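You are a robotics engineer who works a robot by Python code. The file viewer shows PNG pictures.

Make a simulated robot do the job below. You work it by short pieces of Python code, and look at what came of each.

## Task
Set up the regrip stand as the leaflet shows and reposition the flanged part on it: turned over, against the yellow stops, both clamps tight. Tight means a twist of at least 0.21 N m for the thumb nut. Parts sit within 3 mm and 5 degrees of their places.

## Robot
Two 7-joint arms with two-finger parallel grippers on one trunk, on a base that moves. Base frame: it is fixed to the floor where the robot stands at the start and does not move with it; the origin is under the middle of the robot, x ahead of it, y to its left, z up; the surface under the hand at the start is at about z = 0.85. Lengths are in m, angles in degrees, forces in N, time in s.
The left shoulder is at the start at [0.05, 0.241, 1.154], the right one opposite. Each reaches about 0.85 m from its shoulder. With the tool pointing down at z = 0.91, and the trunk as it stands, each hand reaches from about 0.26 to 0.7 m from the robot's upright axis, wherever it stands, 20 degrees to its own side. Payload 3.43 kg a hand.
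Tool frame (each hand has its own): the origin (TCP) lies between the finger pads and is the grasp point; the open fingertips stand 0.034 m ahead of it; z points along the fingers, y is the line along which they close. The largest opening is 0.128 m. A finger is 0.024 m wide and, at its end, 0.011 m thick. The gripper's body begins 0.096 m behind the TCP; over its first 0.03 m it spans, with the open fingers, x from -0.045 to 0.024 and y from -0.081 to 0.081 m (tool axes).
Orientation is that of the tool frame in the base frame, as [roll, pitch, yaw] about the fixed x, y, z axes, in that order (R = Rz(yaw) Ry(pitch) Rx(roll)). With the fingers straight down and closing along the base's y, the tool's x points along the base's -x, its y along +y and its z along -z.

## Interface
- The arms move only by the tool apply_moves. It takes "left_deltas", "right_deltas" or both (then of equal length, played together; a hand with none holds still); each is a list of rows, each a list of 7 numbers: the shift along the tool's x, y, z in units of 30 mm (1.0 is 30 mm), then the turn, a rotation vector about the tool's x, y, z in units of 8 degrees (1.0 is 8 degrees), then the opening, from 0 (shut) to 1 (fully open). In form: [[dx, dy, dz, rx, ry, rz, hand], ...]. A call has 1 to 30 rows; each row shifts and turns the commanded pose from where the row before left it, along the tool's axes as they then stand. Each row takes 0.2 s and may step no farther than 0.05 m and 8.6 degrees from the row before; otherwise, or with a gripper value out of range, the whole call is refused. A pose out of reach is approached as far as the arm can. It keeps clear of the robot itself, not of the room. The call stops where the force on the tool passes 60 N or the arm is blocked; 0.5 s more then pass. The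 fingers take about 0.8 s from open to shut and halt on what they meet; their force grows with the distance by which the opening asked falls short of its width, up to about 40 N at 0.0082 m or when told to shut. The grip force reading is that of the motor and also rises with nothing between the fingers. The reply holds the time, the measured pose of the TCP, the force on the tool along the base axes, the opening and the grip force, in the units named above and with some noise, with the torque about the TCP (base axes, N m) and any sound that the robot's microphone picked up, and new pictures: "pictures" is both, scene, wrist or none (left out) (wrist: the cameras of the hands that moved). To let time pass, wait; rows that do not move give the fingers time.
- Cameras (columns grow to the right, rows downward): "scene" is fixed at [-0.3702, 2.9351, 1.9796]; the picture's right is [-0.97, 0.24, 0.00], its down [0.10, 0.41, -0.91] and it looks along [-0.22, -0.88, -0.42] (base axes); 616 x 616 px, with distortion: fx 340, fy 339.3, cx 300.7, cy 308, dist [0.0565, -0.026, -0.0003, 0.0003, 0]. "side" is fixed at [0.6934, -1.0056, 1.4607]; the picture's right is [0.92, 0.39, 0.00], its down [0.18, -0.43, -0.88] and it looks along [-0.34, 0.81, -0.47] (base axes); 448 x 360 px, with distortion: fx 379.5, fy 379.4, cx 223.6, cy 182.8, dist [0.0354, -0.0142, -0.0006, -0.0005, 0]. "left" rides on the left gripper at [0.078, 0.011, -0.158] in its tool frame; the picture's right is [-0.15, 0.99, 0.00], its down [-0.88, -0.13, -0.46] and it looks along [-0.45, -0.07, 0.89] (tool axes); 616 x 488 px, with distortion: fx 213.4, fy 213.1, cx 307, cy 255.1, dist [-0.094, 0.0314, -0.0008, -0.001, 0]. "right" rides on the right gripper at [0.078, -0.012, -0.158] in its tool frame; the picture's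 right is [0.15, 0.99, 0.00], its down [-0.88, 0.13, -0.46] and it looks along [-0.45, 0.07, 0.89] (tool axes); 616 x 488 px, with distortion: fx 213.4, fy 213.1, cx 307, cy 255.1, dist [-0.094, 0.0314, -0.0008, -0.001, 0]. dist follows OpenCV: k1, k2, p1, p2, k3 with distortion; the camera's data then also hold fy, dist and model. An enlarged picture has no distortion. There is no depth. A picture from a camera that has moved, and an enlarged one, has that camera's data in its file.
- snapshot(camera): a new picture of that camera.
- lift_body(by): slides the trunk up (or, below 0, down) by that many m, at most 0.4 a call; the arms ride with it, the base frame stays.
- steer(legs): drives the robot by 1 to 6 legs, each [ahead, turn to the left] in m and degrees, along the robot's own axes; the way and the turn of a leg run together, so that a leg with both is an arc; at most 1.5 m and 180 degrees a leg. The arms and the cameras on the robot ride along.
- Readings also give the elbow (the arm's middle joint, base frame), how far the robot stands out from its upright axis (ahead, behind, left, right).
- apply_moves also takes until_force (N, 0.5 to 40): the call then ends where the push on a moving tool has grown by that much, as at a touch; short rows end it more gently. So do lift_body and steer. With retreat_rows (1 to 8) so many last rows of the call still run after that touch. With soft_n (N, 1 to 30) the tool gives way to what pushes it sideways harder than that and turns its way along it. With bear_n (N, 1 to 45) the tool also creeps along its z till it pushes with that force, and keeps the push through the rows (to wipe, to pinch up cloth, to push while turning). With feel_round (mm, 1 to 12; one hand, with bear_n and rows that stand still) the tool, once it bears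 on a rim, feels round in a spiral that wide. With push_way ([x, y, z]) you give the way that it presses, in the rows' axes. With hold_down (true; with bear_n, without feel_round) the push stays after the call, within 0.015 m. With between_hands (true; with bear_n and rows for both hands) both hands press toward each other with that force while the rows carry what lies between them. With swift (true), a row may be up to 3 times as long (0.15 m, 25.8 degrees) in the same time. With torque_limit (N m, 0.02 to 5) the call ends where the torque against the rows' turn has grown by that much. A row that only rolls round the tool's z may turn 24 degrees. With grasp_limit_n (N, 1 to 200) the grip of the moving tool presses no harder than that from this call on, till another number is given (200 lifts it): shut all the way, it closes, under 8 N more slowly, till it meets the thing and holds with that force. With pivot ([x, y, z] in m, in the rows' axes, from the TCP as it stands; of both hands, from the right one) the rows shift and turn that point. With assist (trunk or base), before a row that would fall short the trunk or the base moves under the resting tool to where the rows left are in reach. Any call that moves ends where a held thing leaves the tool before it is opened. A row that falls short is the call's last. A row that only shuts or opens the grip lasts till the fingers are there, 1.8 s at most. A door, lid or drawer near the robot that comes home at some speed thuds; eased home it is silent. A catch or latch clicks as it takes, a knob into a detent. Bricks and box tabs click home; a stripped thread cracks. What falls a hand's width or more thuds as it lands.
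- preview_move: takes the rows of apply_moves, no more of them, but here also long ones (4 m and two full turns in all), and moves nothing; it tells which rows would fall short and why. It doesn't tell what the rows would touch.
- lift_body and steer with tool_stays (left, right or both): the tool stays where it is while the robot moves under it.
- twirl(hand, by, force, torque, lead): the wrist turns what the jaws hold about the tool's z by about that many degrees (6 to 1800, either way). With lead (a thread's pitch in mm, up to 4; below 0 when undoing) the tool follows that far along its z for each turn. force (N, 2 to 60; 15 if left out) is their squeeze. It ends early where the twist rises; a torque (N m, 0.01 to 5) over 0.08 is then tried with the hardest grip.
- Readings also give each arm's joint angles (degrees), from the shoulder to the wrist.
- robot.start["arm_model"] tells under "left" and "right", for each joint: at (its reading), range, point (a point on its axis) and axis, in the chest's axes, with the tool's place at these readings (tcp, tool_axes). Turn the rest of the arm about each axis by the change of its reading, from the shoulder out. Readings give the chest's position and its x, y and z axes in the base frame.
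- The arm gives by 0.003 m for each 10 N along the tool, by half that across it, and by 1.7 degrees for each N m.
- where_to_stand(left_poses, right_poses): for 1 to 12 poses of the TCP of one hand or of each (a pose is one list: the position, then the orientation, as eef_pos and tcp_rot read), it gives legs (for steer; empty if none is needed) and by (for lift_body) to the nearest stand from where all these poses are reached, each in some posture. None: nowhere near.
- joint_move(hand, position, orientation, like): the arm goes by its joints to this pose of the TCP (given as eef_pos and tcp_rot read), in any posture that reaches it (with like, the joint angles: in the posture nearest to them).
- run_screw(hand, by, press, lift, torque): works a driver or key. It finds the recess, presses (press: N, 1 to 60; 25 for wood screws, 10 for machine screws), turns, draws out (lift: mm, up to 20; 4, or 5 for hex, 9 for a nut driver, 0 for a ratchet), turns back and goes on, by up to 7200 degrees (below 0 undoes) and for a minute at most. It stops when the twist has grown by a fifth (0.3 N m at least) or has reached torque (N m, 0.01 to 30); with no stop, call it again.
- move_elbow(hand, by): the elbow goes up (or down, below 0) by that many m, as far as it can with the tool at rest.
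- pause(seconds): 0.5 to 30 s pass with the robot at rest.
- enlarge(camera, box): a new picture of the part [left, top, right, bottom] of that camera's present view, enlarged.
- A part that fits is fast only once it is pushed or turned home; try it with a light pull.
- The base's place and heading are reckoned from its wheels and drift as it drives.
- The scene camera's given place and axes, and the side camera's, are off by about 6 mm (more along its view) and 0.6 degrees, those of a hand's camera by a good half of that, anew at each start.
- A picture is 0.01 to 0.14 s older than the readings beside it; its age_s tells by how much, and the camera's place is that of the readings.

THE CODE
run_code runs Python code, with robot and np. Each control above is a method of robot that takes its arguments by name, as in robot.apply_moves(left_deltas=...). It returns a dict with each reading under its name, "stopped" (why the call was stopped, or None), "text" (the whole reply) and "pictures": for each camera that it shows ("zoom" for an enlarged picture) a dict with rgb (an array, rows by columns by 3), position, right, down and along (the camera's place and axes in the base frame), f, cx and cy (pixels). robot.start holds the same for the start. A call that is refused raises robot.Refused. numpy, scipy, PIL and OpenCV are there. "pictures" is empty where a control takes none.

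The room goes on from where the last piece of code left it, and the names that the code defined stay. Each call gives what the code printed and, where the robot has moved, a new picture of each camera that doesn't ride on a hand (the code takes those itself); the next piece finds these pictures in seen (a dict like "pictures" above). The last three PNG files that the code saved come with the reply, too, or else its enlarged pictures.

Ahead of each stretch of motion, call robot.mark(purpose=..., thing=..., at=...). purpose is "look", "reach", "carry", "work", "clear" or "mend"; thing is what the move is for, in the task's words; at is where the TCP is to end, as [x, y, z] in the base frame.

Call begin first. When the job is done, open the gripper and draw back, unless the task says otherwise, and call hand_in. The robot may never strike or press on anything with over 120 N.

Request:
begin()

```text
The code runs in /workdir/runs/start0.
t: 0.0
left_eef_pos: [0.3239, 0.1861, 1.2126]
left_tcp_rot: [180.0, -0.2, -180.0]
left_force: [-0.3, 0.0, 0.4]
left_ft_torque: [-0.07, 0.03, 0.0]
left_grip_width: 0.128
left_finger_force: 0.1
left_joint angles: [130.0, 42.8, -80.9, 104.4, 131.0, -114.7, 73.5]
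left_elbow: [0.2311, 0.4373, 1.3116]
right_eef_pos: [0.3984, -0.1863, 1.1876]
right_tcp_rot: [-180.0, 0.1, -180.0]
right_force: [-0.1, 0.1, -0.2]
right_ft_torque: [0.04, -0.03, 0.03]
right_grip_width: 0.128
right_finger_force: 0.1
right_joint angles: [120.9, 38.5, -80.6, 94.1, -61.4, 115.2, -115.8]
right_elbow: [0.2676, -0.4191, 1.2879]
trunk travel left (down, up): [-0.325, 0.076]
robot x, y, heading: [-0.0005, -0.002, -0.1]
stands out: [0.445, 0.28, 0.502, 0.485]
chest position: [0.0006, -0.0002, 1.153]
chest axes: [[1.0, 0.0, 0.0], [0.0, 1.0, 0.0], [0.0, 0.0, 1.0]]
at 0 s; pictures: scene, side
```

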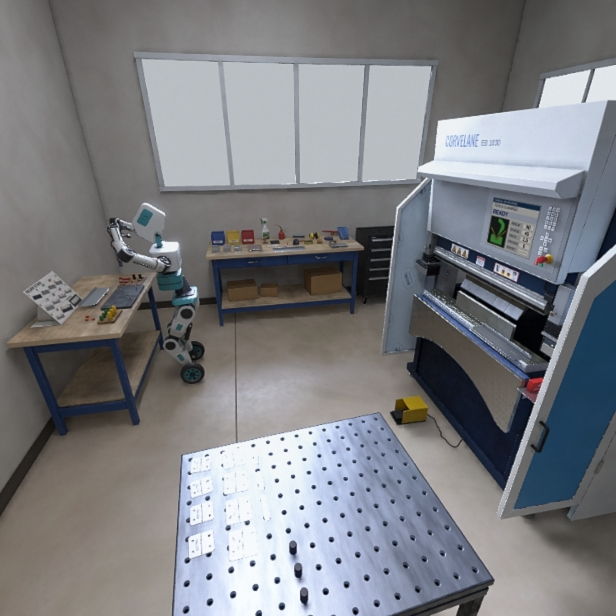

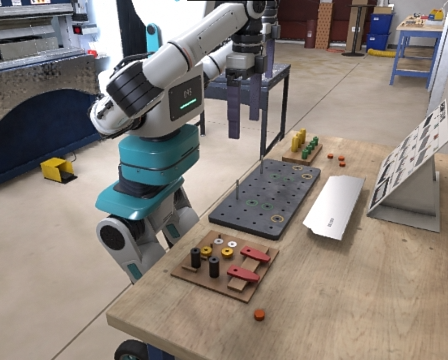

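```python
from PIL import Image
import cv2, json
def save(p, name):
    Image.fromarray(np.asarray(p['rgb']).astype(np.uint8)).save(name)
S={}
for c in ['left','right']:
    r=robot.snapshot(camera=c)
    print(r['text'])
    p=r['pictures'][c]; S[c]=p
    print({k:v for k,v in p.items() if k!='rgb'})
    save(p,c+'0.png')
print(robot.start.keys())
print(robot.start['arm_model'])
```

```text
taken
{'position': array([0.2467, 0.1967, 1.3711]), 'right': array([ 0.1461,  0.9892, -0.001 ]), 'down': array([ 0.8823, -0.1299,  0.4524]), 'along': array([ 0.4474, -0.067 , -0.8918]), 'f': 213.4, 'cx': 307.0, 'cy': 255.1, 'fy': 213.1, 'dist': array([-0.094 ,  0.0314, -0.0008, -0.001 ,  0.    ]), 'model': 'radial', 'age_s': 0.024}
taken
{'position': array([ 0.3224, -0.1982,  1.3463]), 'right': array([-1.456e-01,  9.893e-01,  8.000e-04]), 'down': array([0.8802, 0.1292, 0.4566]), 'along': array([ 0.4517,  0.0672, -0.8897]), 'f': 213.4, 'cx': 307.0, 'cy': 255.1, 'fy': 213.1, 'dist': array([-0.094 ,  0.0314, -0.0008, -0.001 ,  0.    ]), 'model': 'radial', 'age_s': 0.053}
dict_keys(['stopped', 'text', 't', 'left_eef_pos', 'left_tcp_rot', 'left_force', 'left_ft_torque', 'left_grip_width', 'left_finger_force', 'left_joint angles', 'left_elbow', 'right_eef_pos', 'right_tcp_rot', 'right_force', 'right_ft_torque', 'right_grip_width', 'right_finger_force', 'right_joint angles', 'right_elbow', 'trunk travel left (down, up)', 'robot x, y, heading', 'stands out', 'chest position', 'chest axes', 'pictures', 'arm_model'])
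{'left': {'at': [129.99, 42.84, -80.91, 104.45, 130.95, -114.71, 73.48], 'range': [[-66.0, 170.0], [-23.0, 147.0], [-147.0, 147.0], [2.0, 144.0], [-164.0, 164.0], [-115.0, 115.0], [-172.0, 172.0]], 'point': [[0.05, 0.1767, 0.0], [0.05, 0.2411, 0.0], [0.1022, 0.3044, 0.0438], [0.2324, 0.4375, 0.1571], [0.2703, 0.3634, 0.2091], [0.3233, 0.1858, 0.2943], [0.3231, 0.1858, 0.2393]], 'axis': [[0.0, -1.0, 0.0], [-0.6427, 0.0, 0.7661], [-0.5617, -0.68, -0.4713], [0.7169, -0.1158, -0.6875], [-0.2597, 0.8708, -0.4175], [-0.9585, -0.285, 0.0018], [0.0019, -0.0001, 1.0]], 'slides': [False, False, False, False, False, False, False], 'tcp': [0.3228, 0.1858, 0.0583], 'tool_axes': [[-1.0, -0.0007, 0.0019], [-0.0007, 1.0, 0.0001], [-0.0019, 0.0001, -1.0]]}, 'right': {'at': [120.86, 38.51, -80.61, 94.12, -61.42, 115.16, -115.82], 'range': [[-66.0, 170.0], [-23.0, 147.0], [-147.0, 147.0], [2.0, 144.0], [-164.0, 164.0], [-115.0, 115.0], [-172.0, 172.0]], 'point': [[0.05, -0.1768, 0.0], [0.05, -0.2412, 0.0], [0.1125, -0.2991, 0.0373], [0.2671, -0.4187, 0.1335], [0.319, -0.3518, 0.183], [0.3994, -0.1856, 0.2697], [0.3994, -0.1856, 0.2147]], 'axis': [[0.0, -1.0, 0.0], [0.5129, 0.0, -0.8585], [0.6717, -0.6227, 0.4013], [-0.5933, -0.1277, 0.7948], [0.3942, 0.8148, 0.4252], [-0.9002, 0.4355, 0.0], [0.0001, 0.0, -1.0]], 'slides': [False, False, False, False, False, False, False], 'tcp': [0.3994, -0.1856, 0.0337], 'tool_axes': [[-1.0, -0.0001, -0.0001], [-0.0001, 1.0, 0.0], [0.0001, 0.0, -1.0]]}}
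at 0 s; pictures: left0.png, right0.png
```

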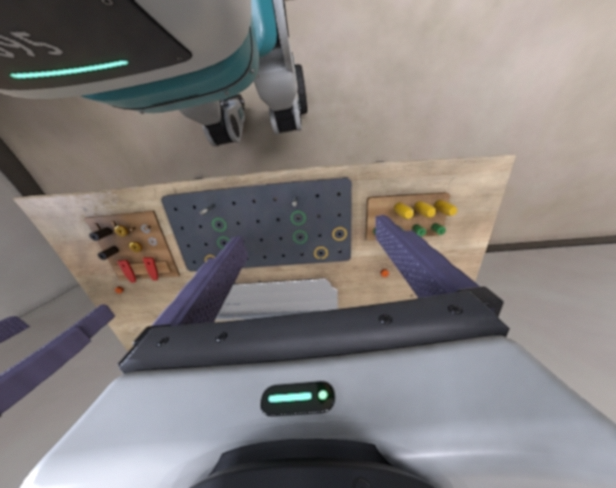

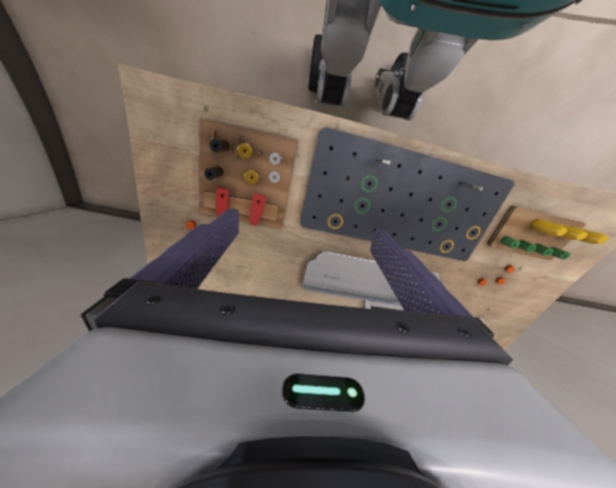

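```python
r=robot.enlarge(camera='side',box=[350,80,448,240]); p=r['pictures']['zoom']; print(p['rgb'].shape); save(p,'z1.png')
r=robot.enlarge(camera='scene',box=[15,260,95,340]); p=r['pictures']['zoom']; print(p['rgb'].shape); save(p,'z2.png')
r=robot.enlarge(camera='side',box=[160,110,380,330]); p=r['pictures']['zoom']; print(p['rgb'].shape); save(p,'z3.png')
print({k:v for k,v in p.items() if k!='rgb'})
```

```text
(358, 448, 3)
(616, 616, 3)
(358, 448, 3)
{'position': array([ 0.6934, -1.0056,  1.4607]), 'right': array([0.9211, 0.3894, 0.    ]), 'down': array([ 0.1815, -0.4294, -0.8847]), 'along': array([-0.3445,  0.8149, -0.4661]), 'f': 620.3, 'cx': 148.6, 'cy': 118.7, 'age_s': 0.024}
at 0 s; pictures: z1.png, z2.png, z3.png
```

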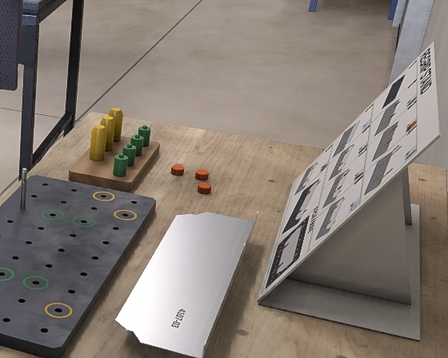

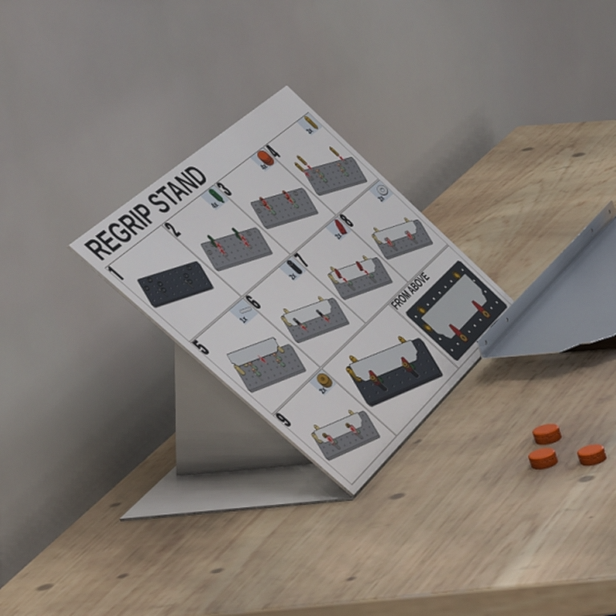

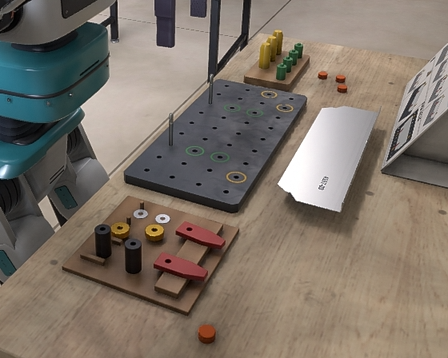

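```python
r=robot.enlarge(camera='scene',box=[22,268,82,328]); p=r['pictures']['zoom']; print(p['rgb'].shape,p['f']); LF=p
img=np.asarray(p['rgb']).astype(np.uint8)
save(p,'z2.png')
```

```text
(616, 616, 3) 3546.4
at 0 s; pictures: z2.png
```

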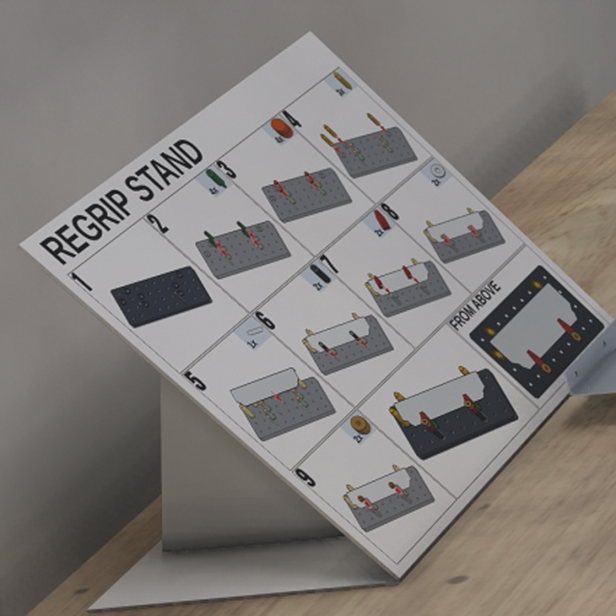

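```python
def zoom(cam,box,n=1):
    acc=None
    for i in range(n):
        p=robot.enlarge(camera=cam,box=box)['pictures']['zoom']
        a=np.asarray(p['rgb']).astype(np.float32)
        acc=a if acc is None else acc+a
    p=dict(p); p['rgb']=(acc/n).clip(0,255).astype(np.uint8)
    return p
p=zoom('scene',[22,268,82,328],4)
src=np.float32([[20,244],[310,32],[626,328],[400,580]])
W,H=1400,1100
M=cv2.getPerspectiveTransform(src,np.float32([[0,0],[W,0],[W,H],[0,H]]))
out=cv2.warpPerspective(p['rgb'],M,(W,H),flags=cv2.INTER_CUBIC)
Image.fromarray(out).save('leaf.png')
```

```text
at 0 s; pictures: leaf.png
```

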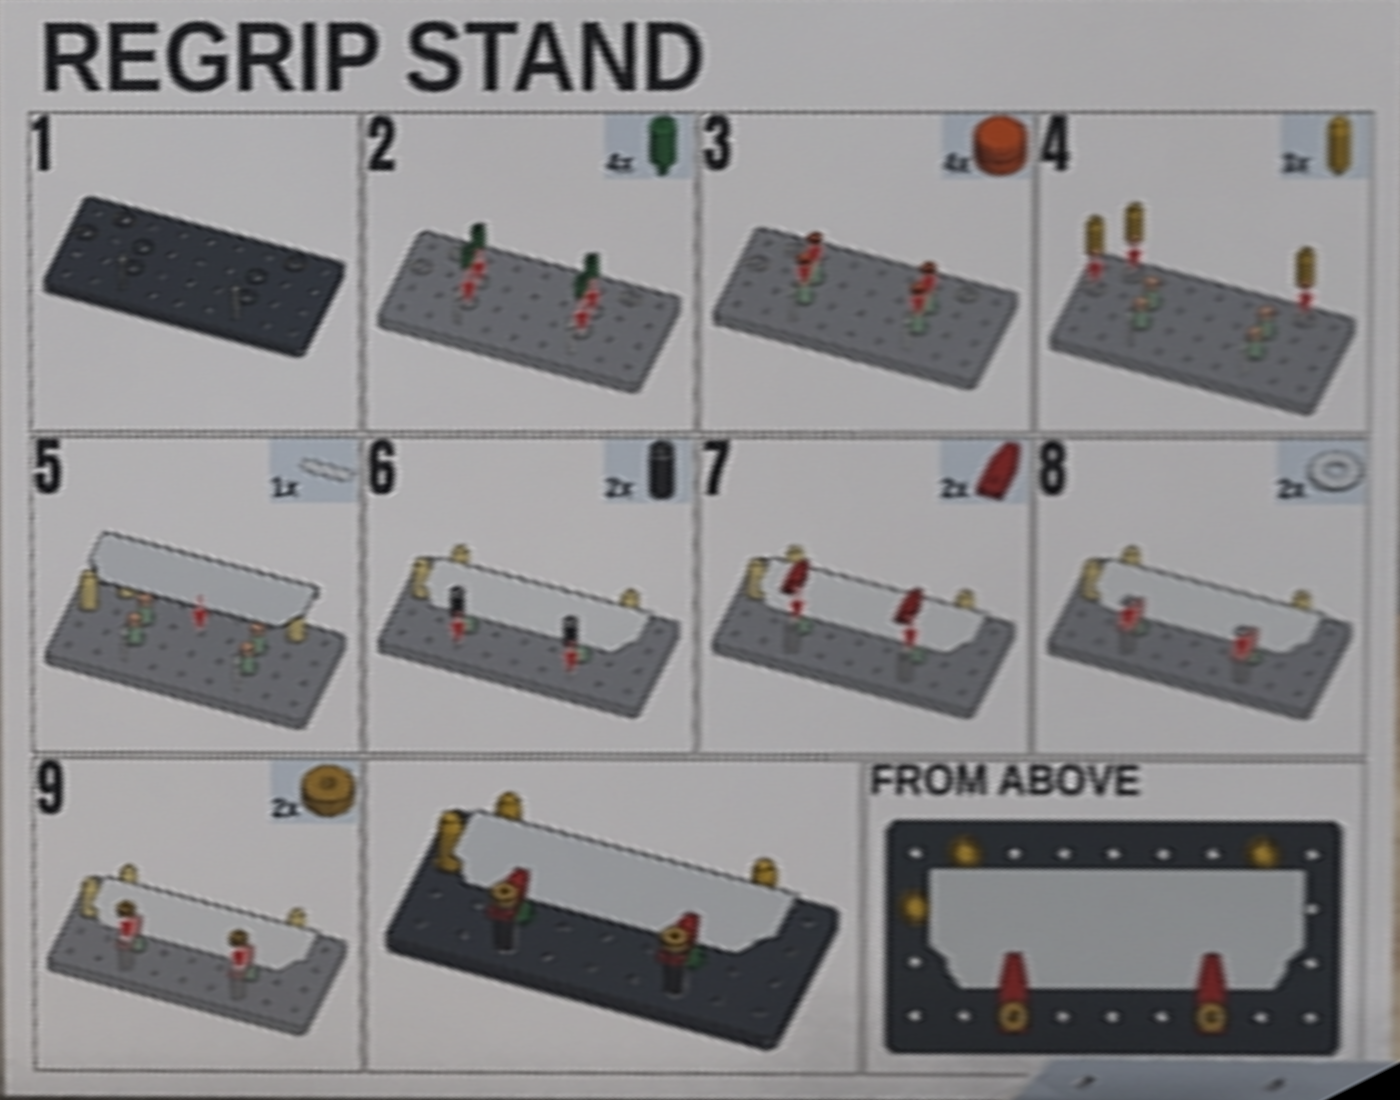

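```python
Z={}
Z['r_tray']=p=zoom('right',[180,110,320,240],3); save(p,'a.png')
Z['l_tray']=p=zoom('left',[355,175,475,290],3); save(p,'b.png')
Z['r_plate']=p=zoom('right',[290,110,530,310],3); save(p,'c.png')
```

```text
at 0 s; pictures: a.png, b.png, c.png
```

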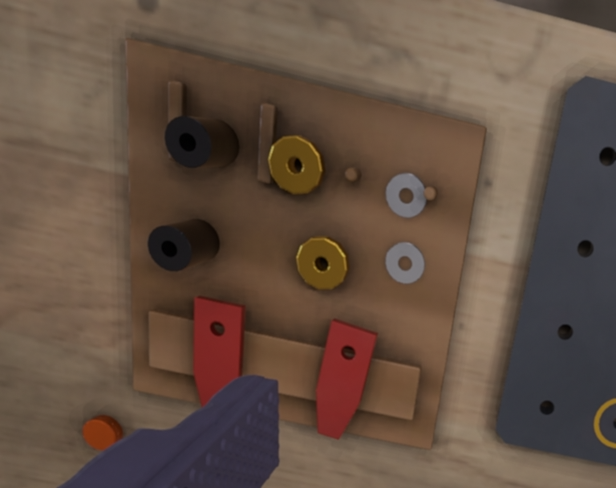

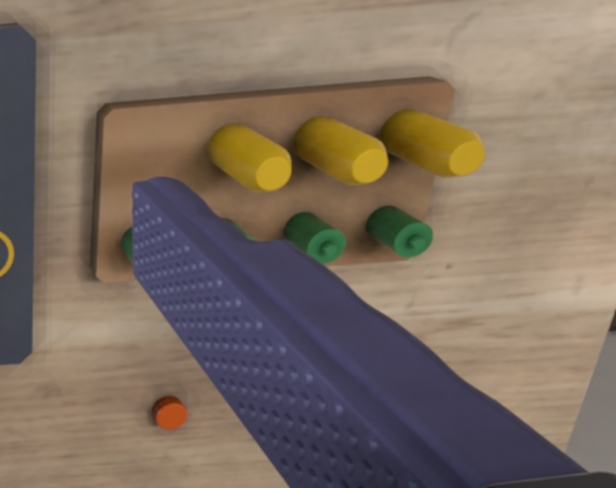

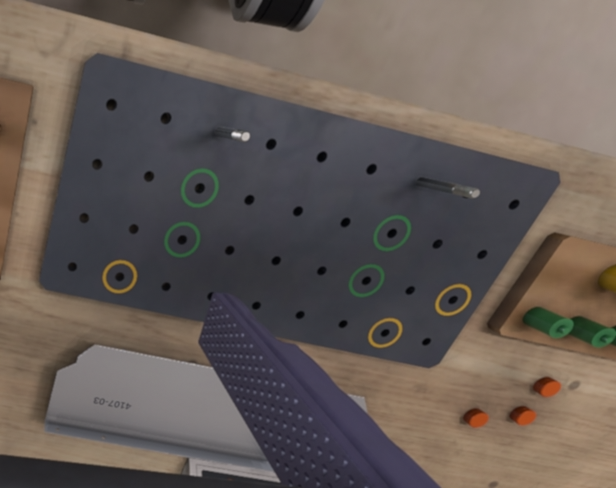

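```python
Z['s_part']=p=zoom('side',[285,165,385,245],3); save(p,'a.png')
Z['s_rtray']=p=zoom('side',[168,225,283,317],3); save(p,'b.png')
Z['s_ltray']=p=zoom('side',[275,120,355,184],3); save(p,'c.png')
for k in ['s_part','s_rtray','s_ltray']:
    Image.fromarray(cv2.resize(Z[k]['rgb'],None,fx=2.2,fy=2.2,interpolation=cv2.INTER_CUBIC)).save(k+'.png')
```

```text
at 0 s; pictures: s_part.png, s_rtray.png, s_ltray.png
```

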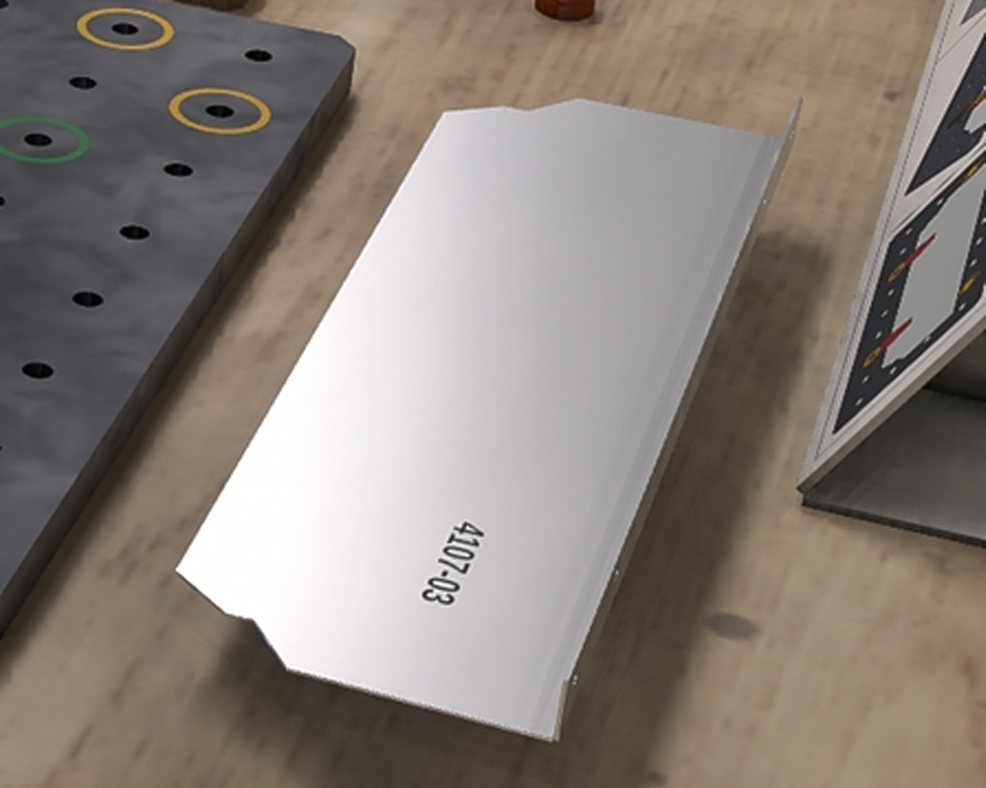

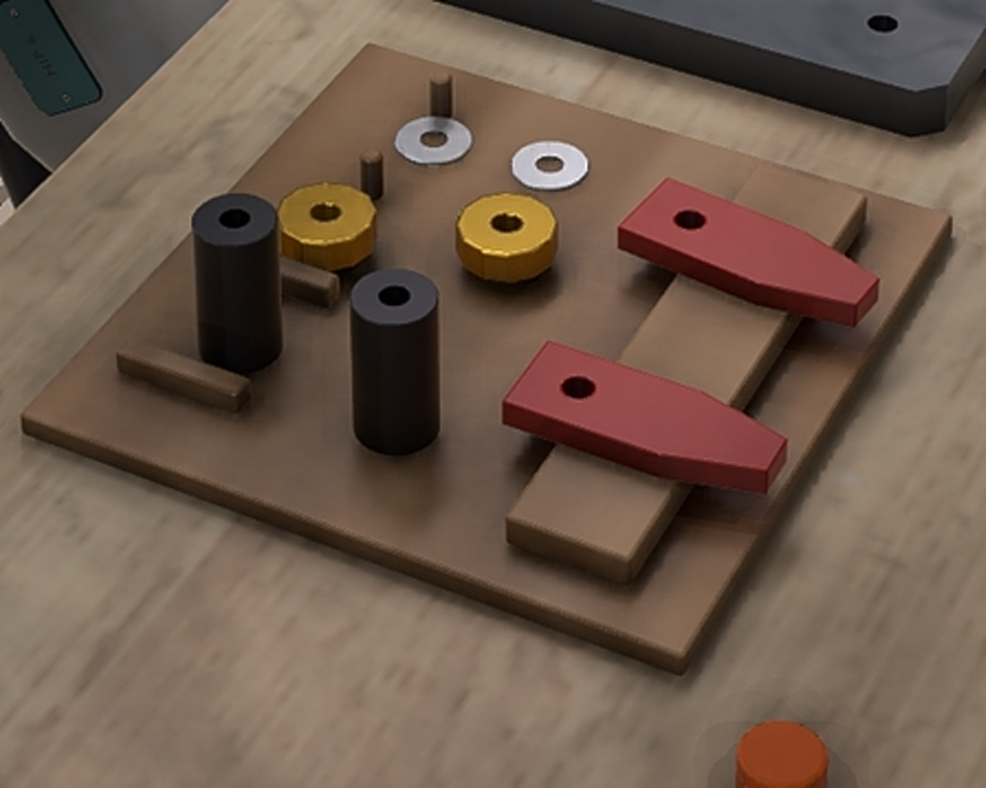

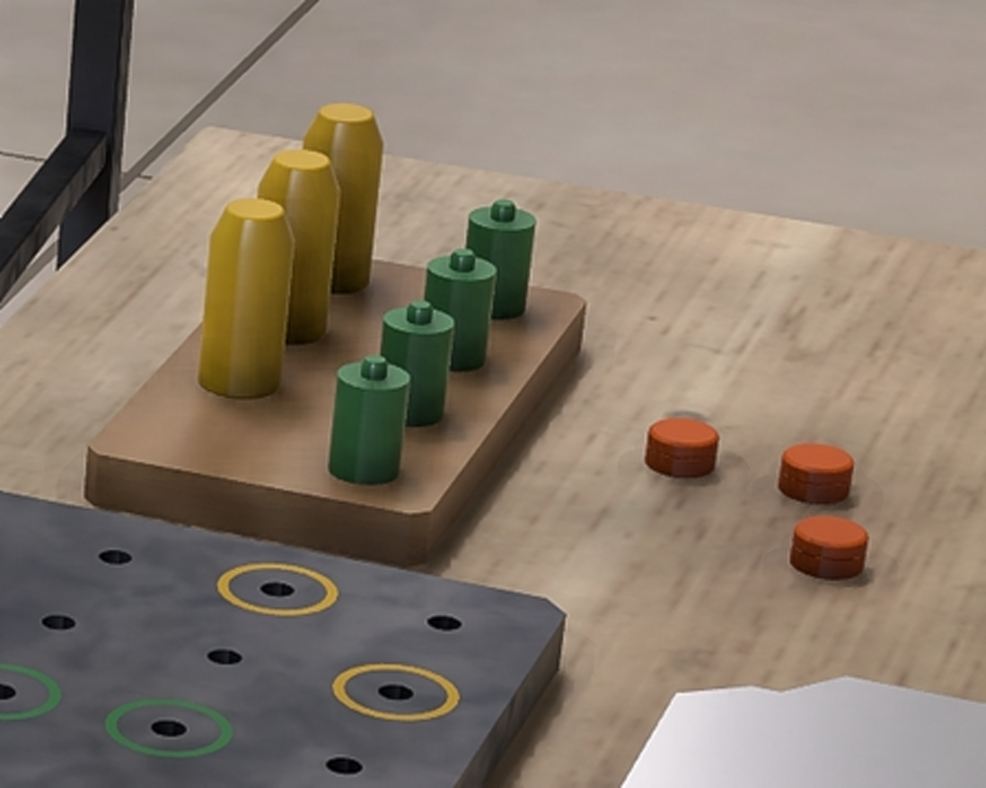

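```python
Z['c_bench']=p=zoom('scene',[70,262,160,330],3)
Image.fromarray(cv2.resize(p['rgb'],None,fx=2,fy=2,interpolation=cv2.INTER_CUBIC)).save('a.png')
Z['c_part']=p=zoom('scene',[72,280,122,330],3)
Image.fromarray(cv2.resize(p['rgb'],None,fx=1.6,fy=1.6,interpolation=cv2.INTER_CUBIC)).save('b.png')
Z['l_part']=p=zoom('left',[150,160,410,360],3)
Image.fromarray(cv2.resize(p['rgb'],None,fx=1.8,fy=1.8,interpolation=cv2.INTER_CUBIC)).save('c.png')
```

```text
at 0 s; pictures: a.png, b.png, c.png
```

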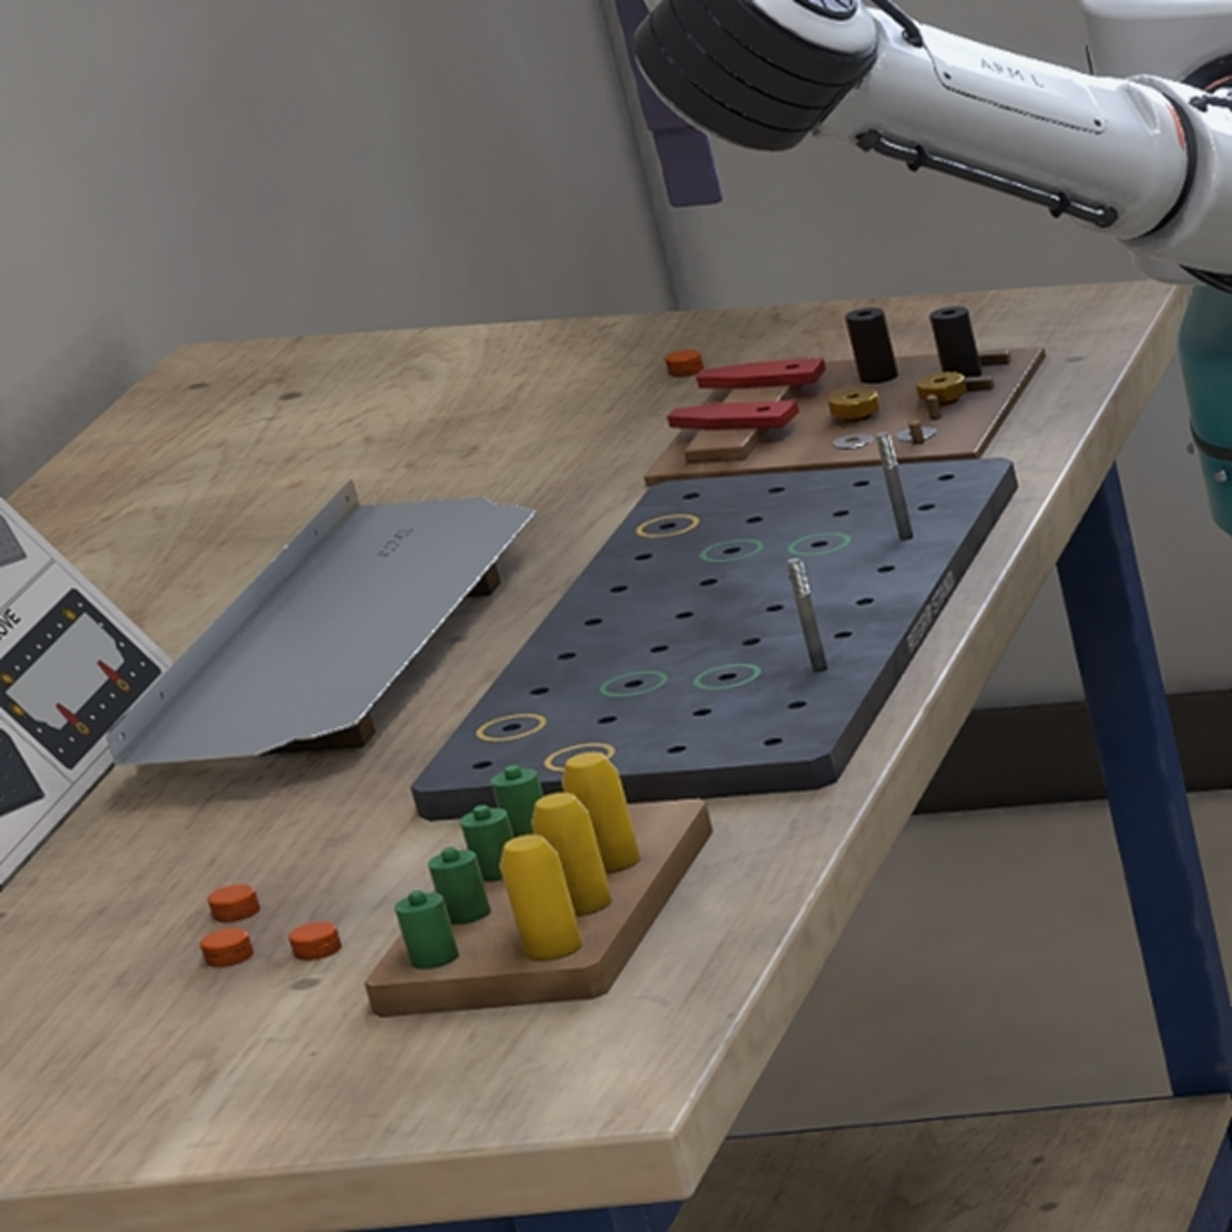

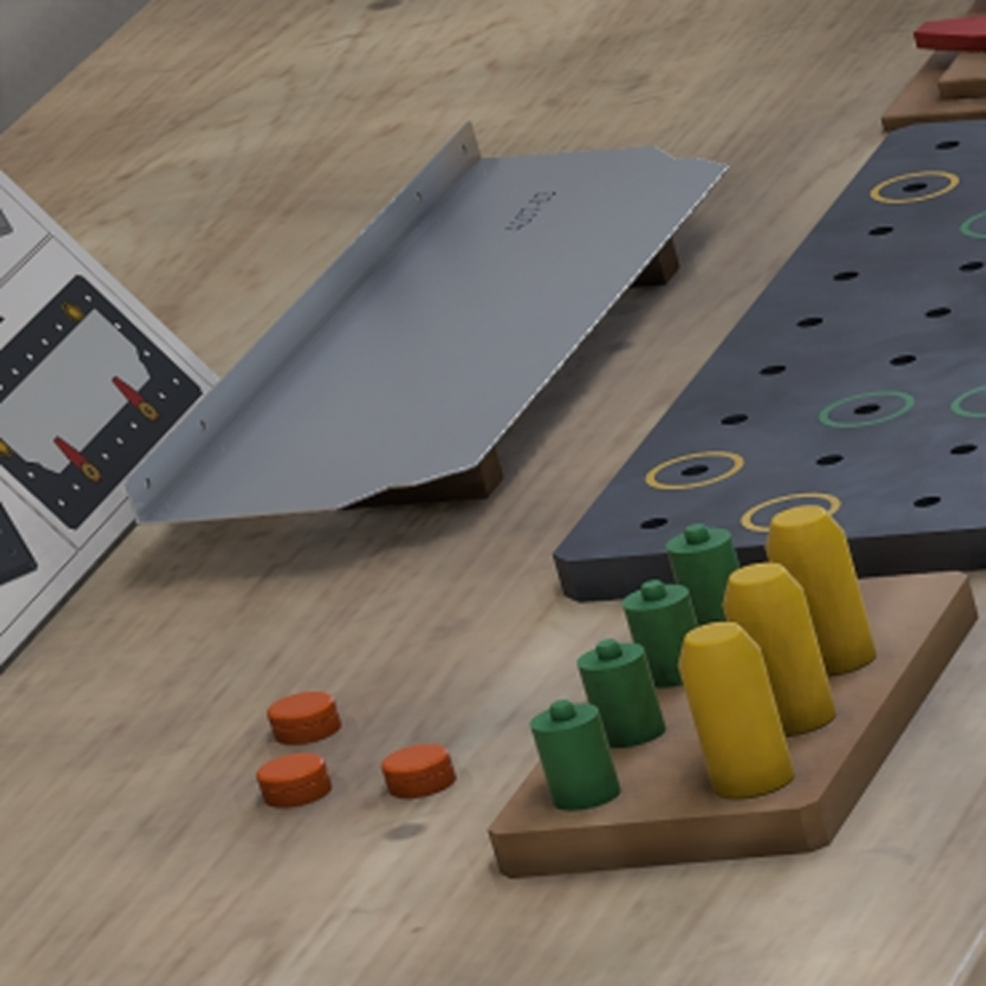

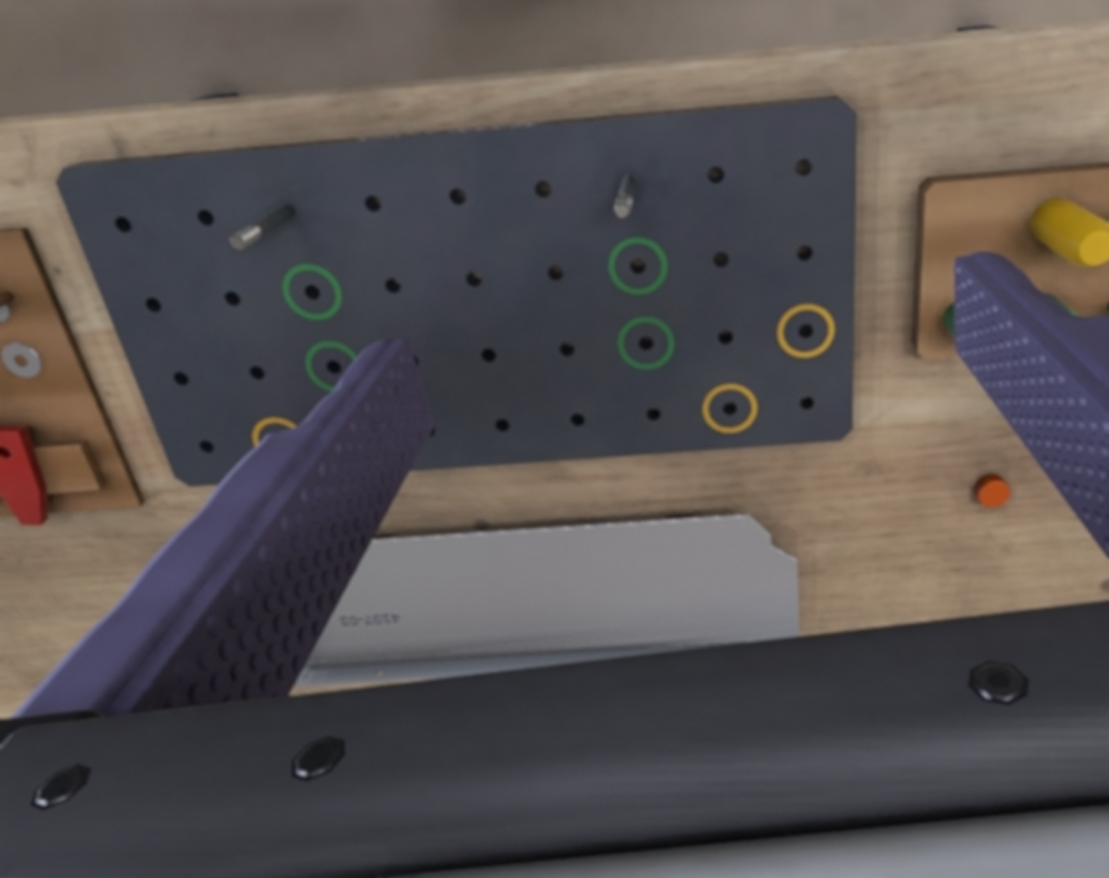

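```python
from scipy.spatial.transform import Rotation as Rot
from scipy.optimize import least_squares
np.set_printoptions(precision=4,suppress=True,linewidth=160)
def camR(p): return np.array([p['right'],p['down'],p['along']],float).T
def ray(p,u,v):
    d=camR(p)@np.array([(u-p['cx'])/p['f'],(v-p['cy'])/p['f'],1.0]); return np.array(p['position'],float),d/np.linalg.norm(d)
def proj(p,X):
    X=np.atleast_2d(X); c=(X-np.array(p['position']))@camR(p)
    return np.c_[p['cx']+p['f']*c[:,0]/c[:,2],p['cy']+p['f']*c[:,1]/c[:,2]]
def onz(p,u,v,z):
    o,d=ray(p,u,v); return o+d*(z-o[2])/d[2]
def tri(obs):
    A=np.zeros((3,3));b=np.zeros(3)
    for p,u,v in obs:
        o,d=ray(p,u,v);M=np.eye(3)-np.outer(d,d);A+=M;b+=M@o
    X=np.linalg.solve(A,b)
    return X,[round(float(np.linalg.norm(np.cross(ray(p,u,v)[1],X-ray(p,u,v)[0])))*1000,1) for p,u,v in obs]
R_=Z['r_plate'];L_=Z['l_part'];C_=Z['c_bench']
for a,b,c in [((200,188),(312,292),(819,544)),((392,233),(638,266),(728,677)),((366,280),(646,343),(634,683)),((385,333),(730,408),(511,727)),((111,104),(123,224),(946,478))]:
    print(tri([(R_,*a),(L_,b[0]/1.8,b[1]/1.8)]), tri([(R_,*a),(L_,b[0]/1.8,b[1]/1.8),(C_,c[0]/2,c[1]/2)]))
```

```text
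(array([ 0.3782, -0.049 ,  0.864 ]), [6.0, 6.0]) (array([ 0.3826, -0.0481,  0.8677]), [11.1, 1.7, 10.1])
(array([0.3912, 0.1517, 0.8654]), [5.5, 5.5]) (array([0.3955, 0.1524, 0.8667]), [9.9, 1.0, 9.0])
(array([0.4415, 0.1485, 0.8643]), [5.5, 5.5]) (array([0.4457, 0.1491, 0.8659]), [10.0, 1.0, 9.1])
(array([0.4952, 0.1957, 0.8644]), [4.7, 4.7]) (array([0.4997, 0.1967, 0.8648]), [9.0, 0.5, 8.5])
(array([ 0.3211, -0.1472,  0.8629]), [6.6, 6.6]) (array([ 0.3258, -0.1451,  0.8692]), [11.9, 3.1, 10.4])
at 0 s; pictures: none, as the robot has not moved
```

```python
# plate frame: origin at grid centre on the top face; i along x (0..3), j along y (0..8)
GRID=np.array([[(i-1.5)*0.05,(j-4)*0.05,0] for i in range(4) for j in range(9)])
GI=[(i,j) for i in range(4) for j in range(9)]
def Kof(p): return np.array([[p['f'],0,p['cx']],[0,p['f'],p['cy']],[0,0,1.]])
def withpose(p,R,t):
    q=dict(p); q['position']=np.array(t,float); q['right']=R[:,0]; q['down']=R[:,1]; q['along']=R[:,2]; return q
def blob(gray,uv,rad,minc=8):
    u,v=uv; r=int(np.ceil(rad))
    for it in range(3):
        x0,y0=int(round(u))-r,int(round(v))-r
        if x0<0 or y0<0 or x0+2*r+1>gray.shape[1] or y0+2*r+1>gray.shape[0]: return None
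        w=gray[y0:y0+2*r+1,x0:x0+2*r+1]
        yy,xx=np.mgrid[0:2*r+1,0:2*r+1]; m=(xx+x0-u)**2+(yy+y0-v)**2<=rad**2
        ring=m&((xx+x0-u)**2+(yy+y0-v)**2>(0.75*rad)**2)
        bg=np.median(w[ring]); lo=w[m].min()
        if bg-lo<minc: return None
        wt=np.clip((bg-w)/(bg-lo)-0.25,0,0.3)*m
        u=(wt*xx).sum()/wt.sum()+x0; v=(wt*yy).sum()/wt.sum()+y0
    if np.std(w[ring])>0.3*(bg-lo): return None
    return np.array([u,v])
def pnp(p,X,uv):
    R0=camR(p);t0=np.array(p['position'],float)
    U,_,Vt=np.linalg.svd(R0);R0=U@Vt
    def f(x): return (proj(withpose(p,Rot.from_rotvec(x[:3]).as_matrix()@R0,t0+x[3:]),X)-uv).ravel()
    s=least_squares(f,np.zeros(6),loss='soft_l1',f_scale=0.5,x_scale=0.01)
    return withpose(p,Rot.from_rotvec(s.x[:3]).as_matrix()@R0,t0+s.x[3:]),f(s.x).reshape(-1,2)
def holes(q,pts=GRID,skip=(),radm=0.0085):
    gray=cv2.GaussianBlur(q['rgb'].astype(np.float32)[...,2],(0,0),0.6)
    out={}
    for k,X in enumerate(pts):
        if GI[k] in [(0,2),(0,6)] or GI[k] in skip: continue
        uv=proj(q,X)[0]; d=(X-q['position'])@q['along']
        if d<0.03: continue
        b=blob(gray,uv,radm*q['f']/d)
        if b is not None and np.linalg.norm(b-uv)<0.006*q['f']/d: out[k]=b
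    return out
PL0=(Rot.from_euler('z',-3.6,degrees=True).as_matrix(),np.array([0.411,0.05,0.865]))
def toplate(p,PL):
    R,t=PL; return withpose(p,R.T@camR(p),R.T@(np.array(p['position'])-t))
Z['s_plate']=zoom('side',[203,145,328,245],3)
Z['c_plate']=zoom('scene',[98,278,148,328],3)
Z['l_plate']=zoom('left',[155,145,365,311],3)
seeds={'r_plate':{(1,2):(200,188),(1,6):(392,233),(2,6):(366,280),(3,7):(385,333),(0,0):(111,104),(3,1):(120,277)},
 'l_part':{(1,2):(312/1.8,292/1.8),(1,6):(638/1.8,266/1.8),(2,6):(646/1.8,343/1.8),(3,7):(730/1.8,408/1.8),(0,0):(123/1.8,224/1.8),(0,8):(803/1.8,167/1.8)},
 'c_bench':{(1,2):(409.5,272),(1,6):(364,338.5),(2,6):(317,341.5),(3,7):(255.5,363.5),(0,0):(473,239),(3,1):(333.5,263)}}
Q={}
for n,sd in seeds.items():
    q=toplate(Z[n],PL0)
    q,res=pnp(q,np.array([GRID[GI.index(k)] for k in sd]),np.array(list(sd.values()),float))
    h=holes(q); q,res=pnp(q,GRID[list(h)],np.array(list(h.values()))); Q[n]=q
    print(n,len(h),'rms',res.std(),'max',abs(res).max())
    Rp=camR(Z[n])@camR(q).T; print('  plate in base:',Z[n]['position']-Rp@q['position'],Rot.from_matrix(Rp).as_euler('xyz',degrees=True))
save(Z['s_plate'],'a.png')
print(proj(toplate(Z['s_plate'],PL0),GRID[[0,8,27,35]]))
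```

```text
r_plate 33 rms 0.23356401971456897 max 1.8358653953726787
  plate in base: [0.4035 0.0451 0.8689] [-0.1502  0.4575 -3.9292]
l_part 32 rms 0.5689829754936911 max 3.270757955337956
  plate in base: [0.4144 0.051  0.8669] [ 0.2877  0.2147 -3.6229]
c_bench 32 rms 0.09352704713731737 max 0.2697115084632742
  plate in base: [0.4229 0.0544 0.8709] [-0.3121  0.692  -3.5417]
[[ 67.2681 246.4617]
 [239.5217  62.2036]
 [241.2957 293.3062]
 [380.6261  90.1671]]
at 0 s; pictures: a.png
```

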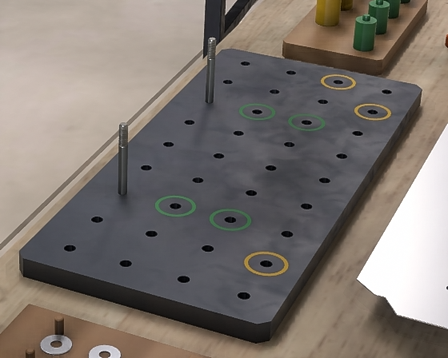

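```python
def fitplate(p,q0,verbose=True,name=''):
    q=q0
    for it in range(3):
        h=holes(q); ks=list(h); q,res=pnp(q,GRID[ks],np.array([h[k] for k in ks]))
    e=np.linalg.norm(res,axis=1); thr=max(0.4,3*np.median(e)); ks=[k for k,x in zip(ks,e) if x<thr]
    uv=np.array([h[k] for k in ks]); q,res=pnp(q,GRID[ks],uv)
    Rp=camR(p)@camR(q).T
    if verbose: print(name,len(ks),'rms %.2f'%res.std(),'plate in base:',p['position']-Rp@q['position'],Rot.from_matrix(Rp).as_euler('xyz',degrees=True))
    q['ks']=ks;q['uv']=uv
    return q
sd={(0,0):(70,248),(0,8):(245,63),(3,0):(244,296),(3,8):(386,92),(1,2):(175.5,206),(2,6):(306.5,122)}
q,res=pnp(toplate(Z['s_plate'],PL0),np.array([GRID[GI.index(k)] for k in sd]),np.array(list(sd.values()),float))
Q['s_plate']=fitplate(Z['s_plate'],q,name='side')
def samepose(p,q): return withpose(p,camR(q),q['position'])
Q['c_plate']=fitplate(Z['c_plate'],samepose(Z['c_plate'],Q['c_bench']),name='scene')
Q['c_bench']=fitplate(Z['c_bench'],Q['c_bench'],name='sceneb')
Q['r_plate']=fitplate(Z['r_plate'],Q['r_plate'],name='right')
Q['l_part']=fitplate(Z['l_part'],Q['l_part'],name='left')
Q['l_plate']=fitplate(Z['l_plate'],samepose(Z['l_plate'],Q['l_part']),name='left2')
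for n in ['r_plate','l_plate','l_part']:
    print(n,Z[n]['position'],Z[n]['f'],Z[n]['cx'],Z[n]['cy']); 
print(np.round(proj(Q['l_plate'],GRID[Q['l_plate']['ks']])-Q['l_plate']['uv'],1).T)
print(np.round(proj(Q['r_plate'],GRID[Q['r_plate']['ks']])-Q['r_plate']['uv'],1).T)
```

```text
side 34 rms 0.07 plate in base: [0.4155 0.047  0.8662] [ 0.0661 -0.14   -4.1234]
scene 32 rms 0.08 plate in base: [0.4228 0.0543 0.8707] [-0.3147  0.6818 -3.5572]
sceneb 32 rms 0.09 plate in base: [0.4229 0.0544 0.8709] [-0.312   0.6921 -3.5417]
right 32 rms 0.04 plate in base: [0.4035 0.0451 0.8689] [-0.1671  0.4206 -3.9293]
left 30 rms 0.09 plate in base: [0.4144 0.0509 0.867 ] [ 0.2983  0.2108 -3.626 ]
left2 29 rms 0.07 plate in base: [0.4144 0.051  0.8671] [ 0.2873  0.1752 -3.6155]
r_plate [ 0.3224 -0.1982  1.3463] 483.4 55.0 352.7
l_plate [0.2467 0.1967 1.3711] 593.6 448.2 324.2
l_part [0.2467 0.1967 1.3711] 479.6 373.9 231.2
[[-0.1 -0.   0.1  0.  -0.  -0.1 -0.2  0.1 -0.1 -0.1 -0.   0.1 -0.   0.  -0.  -0.  -0.  -0.1 -0.   0.1  0.1  0.1  0.1  0.   0.  -0.   0.1  0.   0. ]
 [ 0.1  0.   0.1  0.   0.1 -0.   0.1  0.  -0.   0.  -0.  -0.1 -0.2 -0.  -0.  -0.  -0.  -0.1 -0.2 -0.1  0.  -0.   0.1 -0.   0.1 -0.   0.1  0.   0.1]]
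[[ 0.   0.   0.   0.   0.  -0.1  0.   0.  -0.1  0.   0.   0.  -0.   0.  -0.  -0.1 -0.1 -0.  -0.   0.   0.1 -0.  -0.  -0.  -0.1 -0.   0.   0.1  0.1  0.   0.
  -0. ]
 [ 0.1  0.   0.  -0.   0.   0.   0.1 -0.  -0.  -0.  -0.  -0.  -0.   0.   0.  -0.  -0.  -0.1 -0.  -0.1 -0.   0.   0.1  0.  -0.  -0.  -0.   0.1 -0.   0.  -0.
  -0.1]]
at 0 s; pictures: none, as the robot has not moved
```

```python
CAMQ={'side':Q['s_plate'],'scene':Q['c_bench'],'left':Q['l_plate'],'right':Q['r_plate']}
def zq(cam,box,n=3):
    p=zoom(cam,box,n); return samepose(p,CAMQ[cam])
def full_q(cam):
    p=robot.snapshot(camera=cam)['pictures'][cam]; return samepose(p,CAMQ[cam])
def projd(p,X):
    X=np.atleast_2d(X); c=(X-np.array(p['position']))@camR(p)
    K=np.array([[p['f'],0,p['cx']],[0,p.get('fy',p['f']),p['cy']],[0,0,1.]])
    return cv2.projectPoints(c.reshape(-1,1,3),np.zeros(3),np.zeros(3),K,np.array(p.get('dist',np.zeros(5)),float))[0].reshape(-1,2)
FULL={c:full_q(c) for c in CAMQ}
def boxfor(pf,X,half):
    uv=projd(pf,X)[0]; d=(np.array(X)-pf['position'])@pf['along']; r=half*pf['f']/d
    H,W=pf['rgb'].shape[:2]; a=W/H
    return [int(max(0,uv[0]-r*a)),int(max(0,uv[1]-r)),int(min(W,np.ceil(uv[0]+r*a))),int(min(H,np.ceil(uv[1]+r)))]
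def show(q,name,s=2.0,pts=None,lines=None,grid=True):
    im=cv2.resize(q['rgb'],None,fx=s,fy=s,interpolation=cv2.INTER_CUBIC)
    T=lambda uv:(np.array(uv)+0.5)*s-0.5
    if lines is not None:
        for L in lines:
            cv2.polylines(im,[np.round(T(proj(q,L))*16).astype(np.int32)],False,(0,255,255),1,cv2.LINE_AA,4)
    if pts is not None:
        for uv in T(proj(q,pts)): cv2.circle(im,tuple(np.round(uv*16).astype(int)),32,(255,0,255),-1,cv2.LINE_AA,4)
    Image.fromarray(im).save(name); q['s']=s
def U(q,u,v): s=q['s']; return (q,(u+0.5)/s-0.5,(v+0.5)/s-0.5)
X=[0.02,0.35,0.01]
A=zq('side',boxfor(FULL['side'],X,0.10)); B=zq('scene',boxfor(FULL['scene'],[0.04,0.35,0.01],0.125)); C=zq('right',boxfor(FULL['right'],[0.04,0.33,0.01],0.125))
show(A,'a.png',2.5);show(B,'b.png',1.8);show(C,'c.png',1.8)
```

```text
at 0 s; pictures: a.png, b.png, c.png
```

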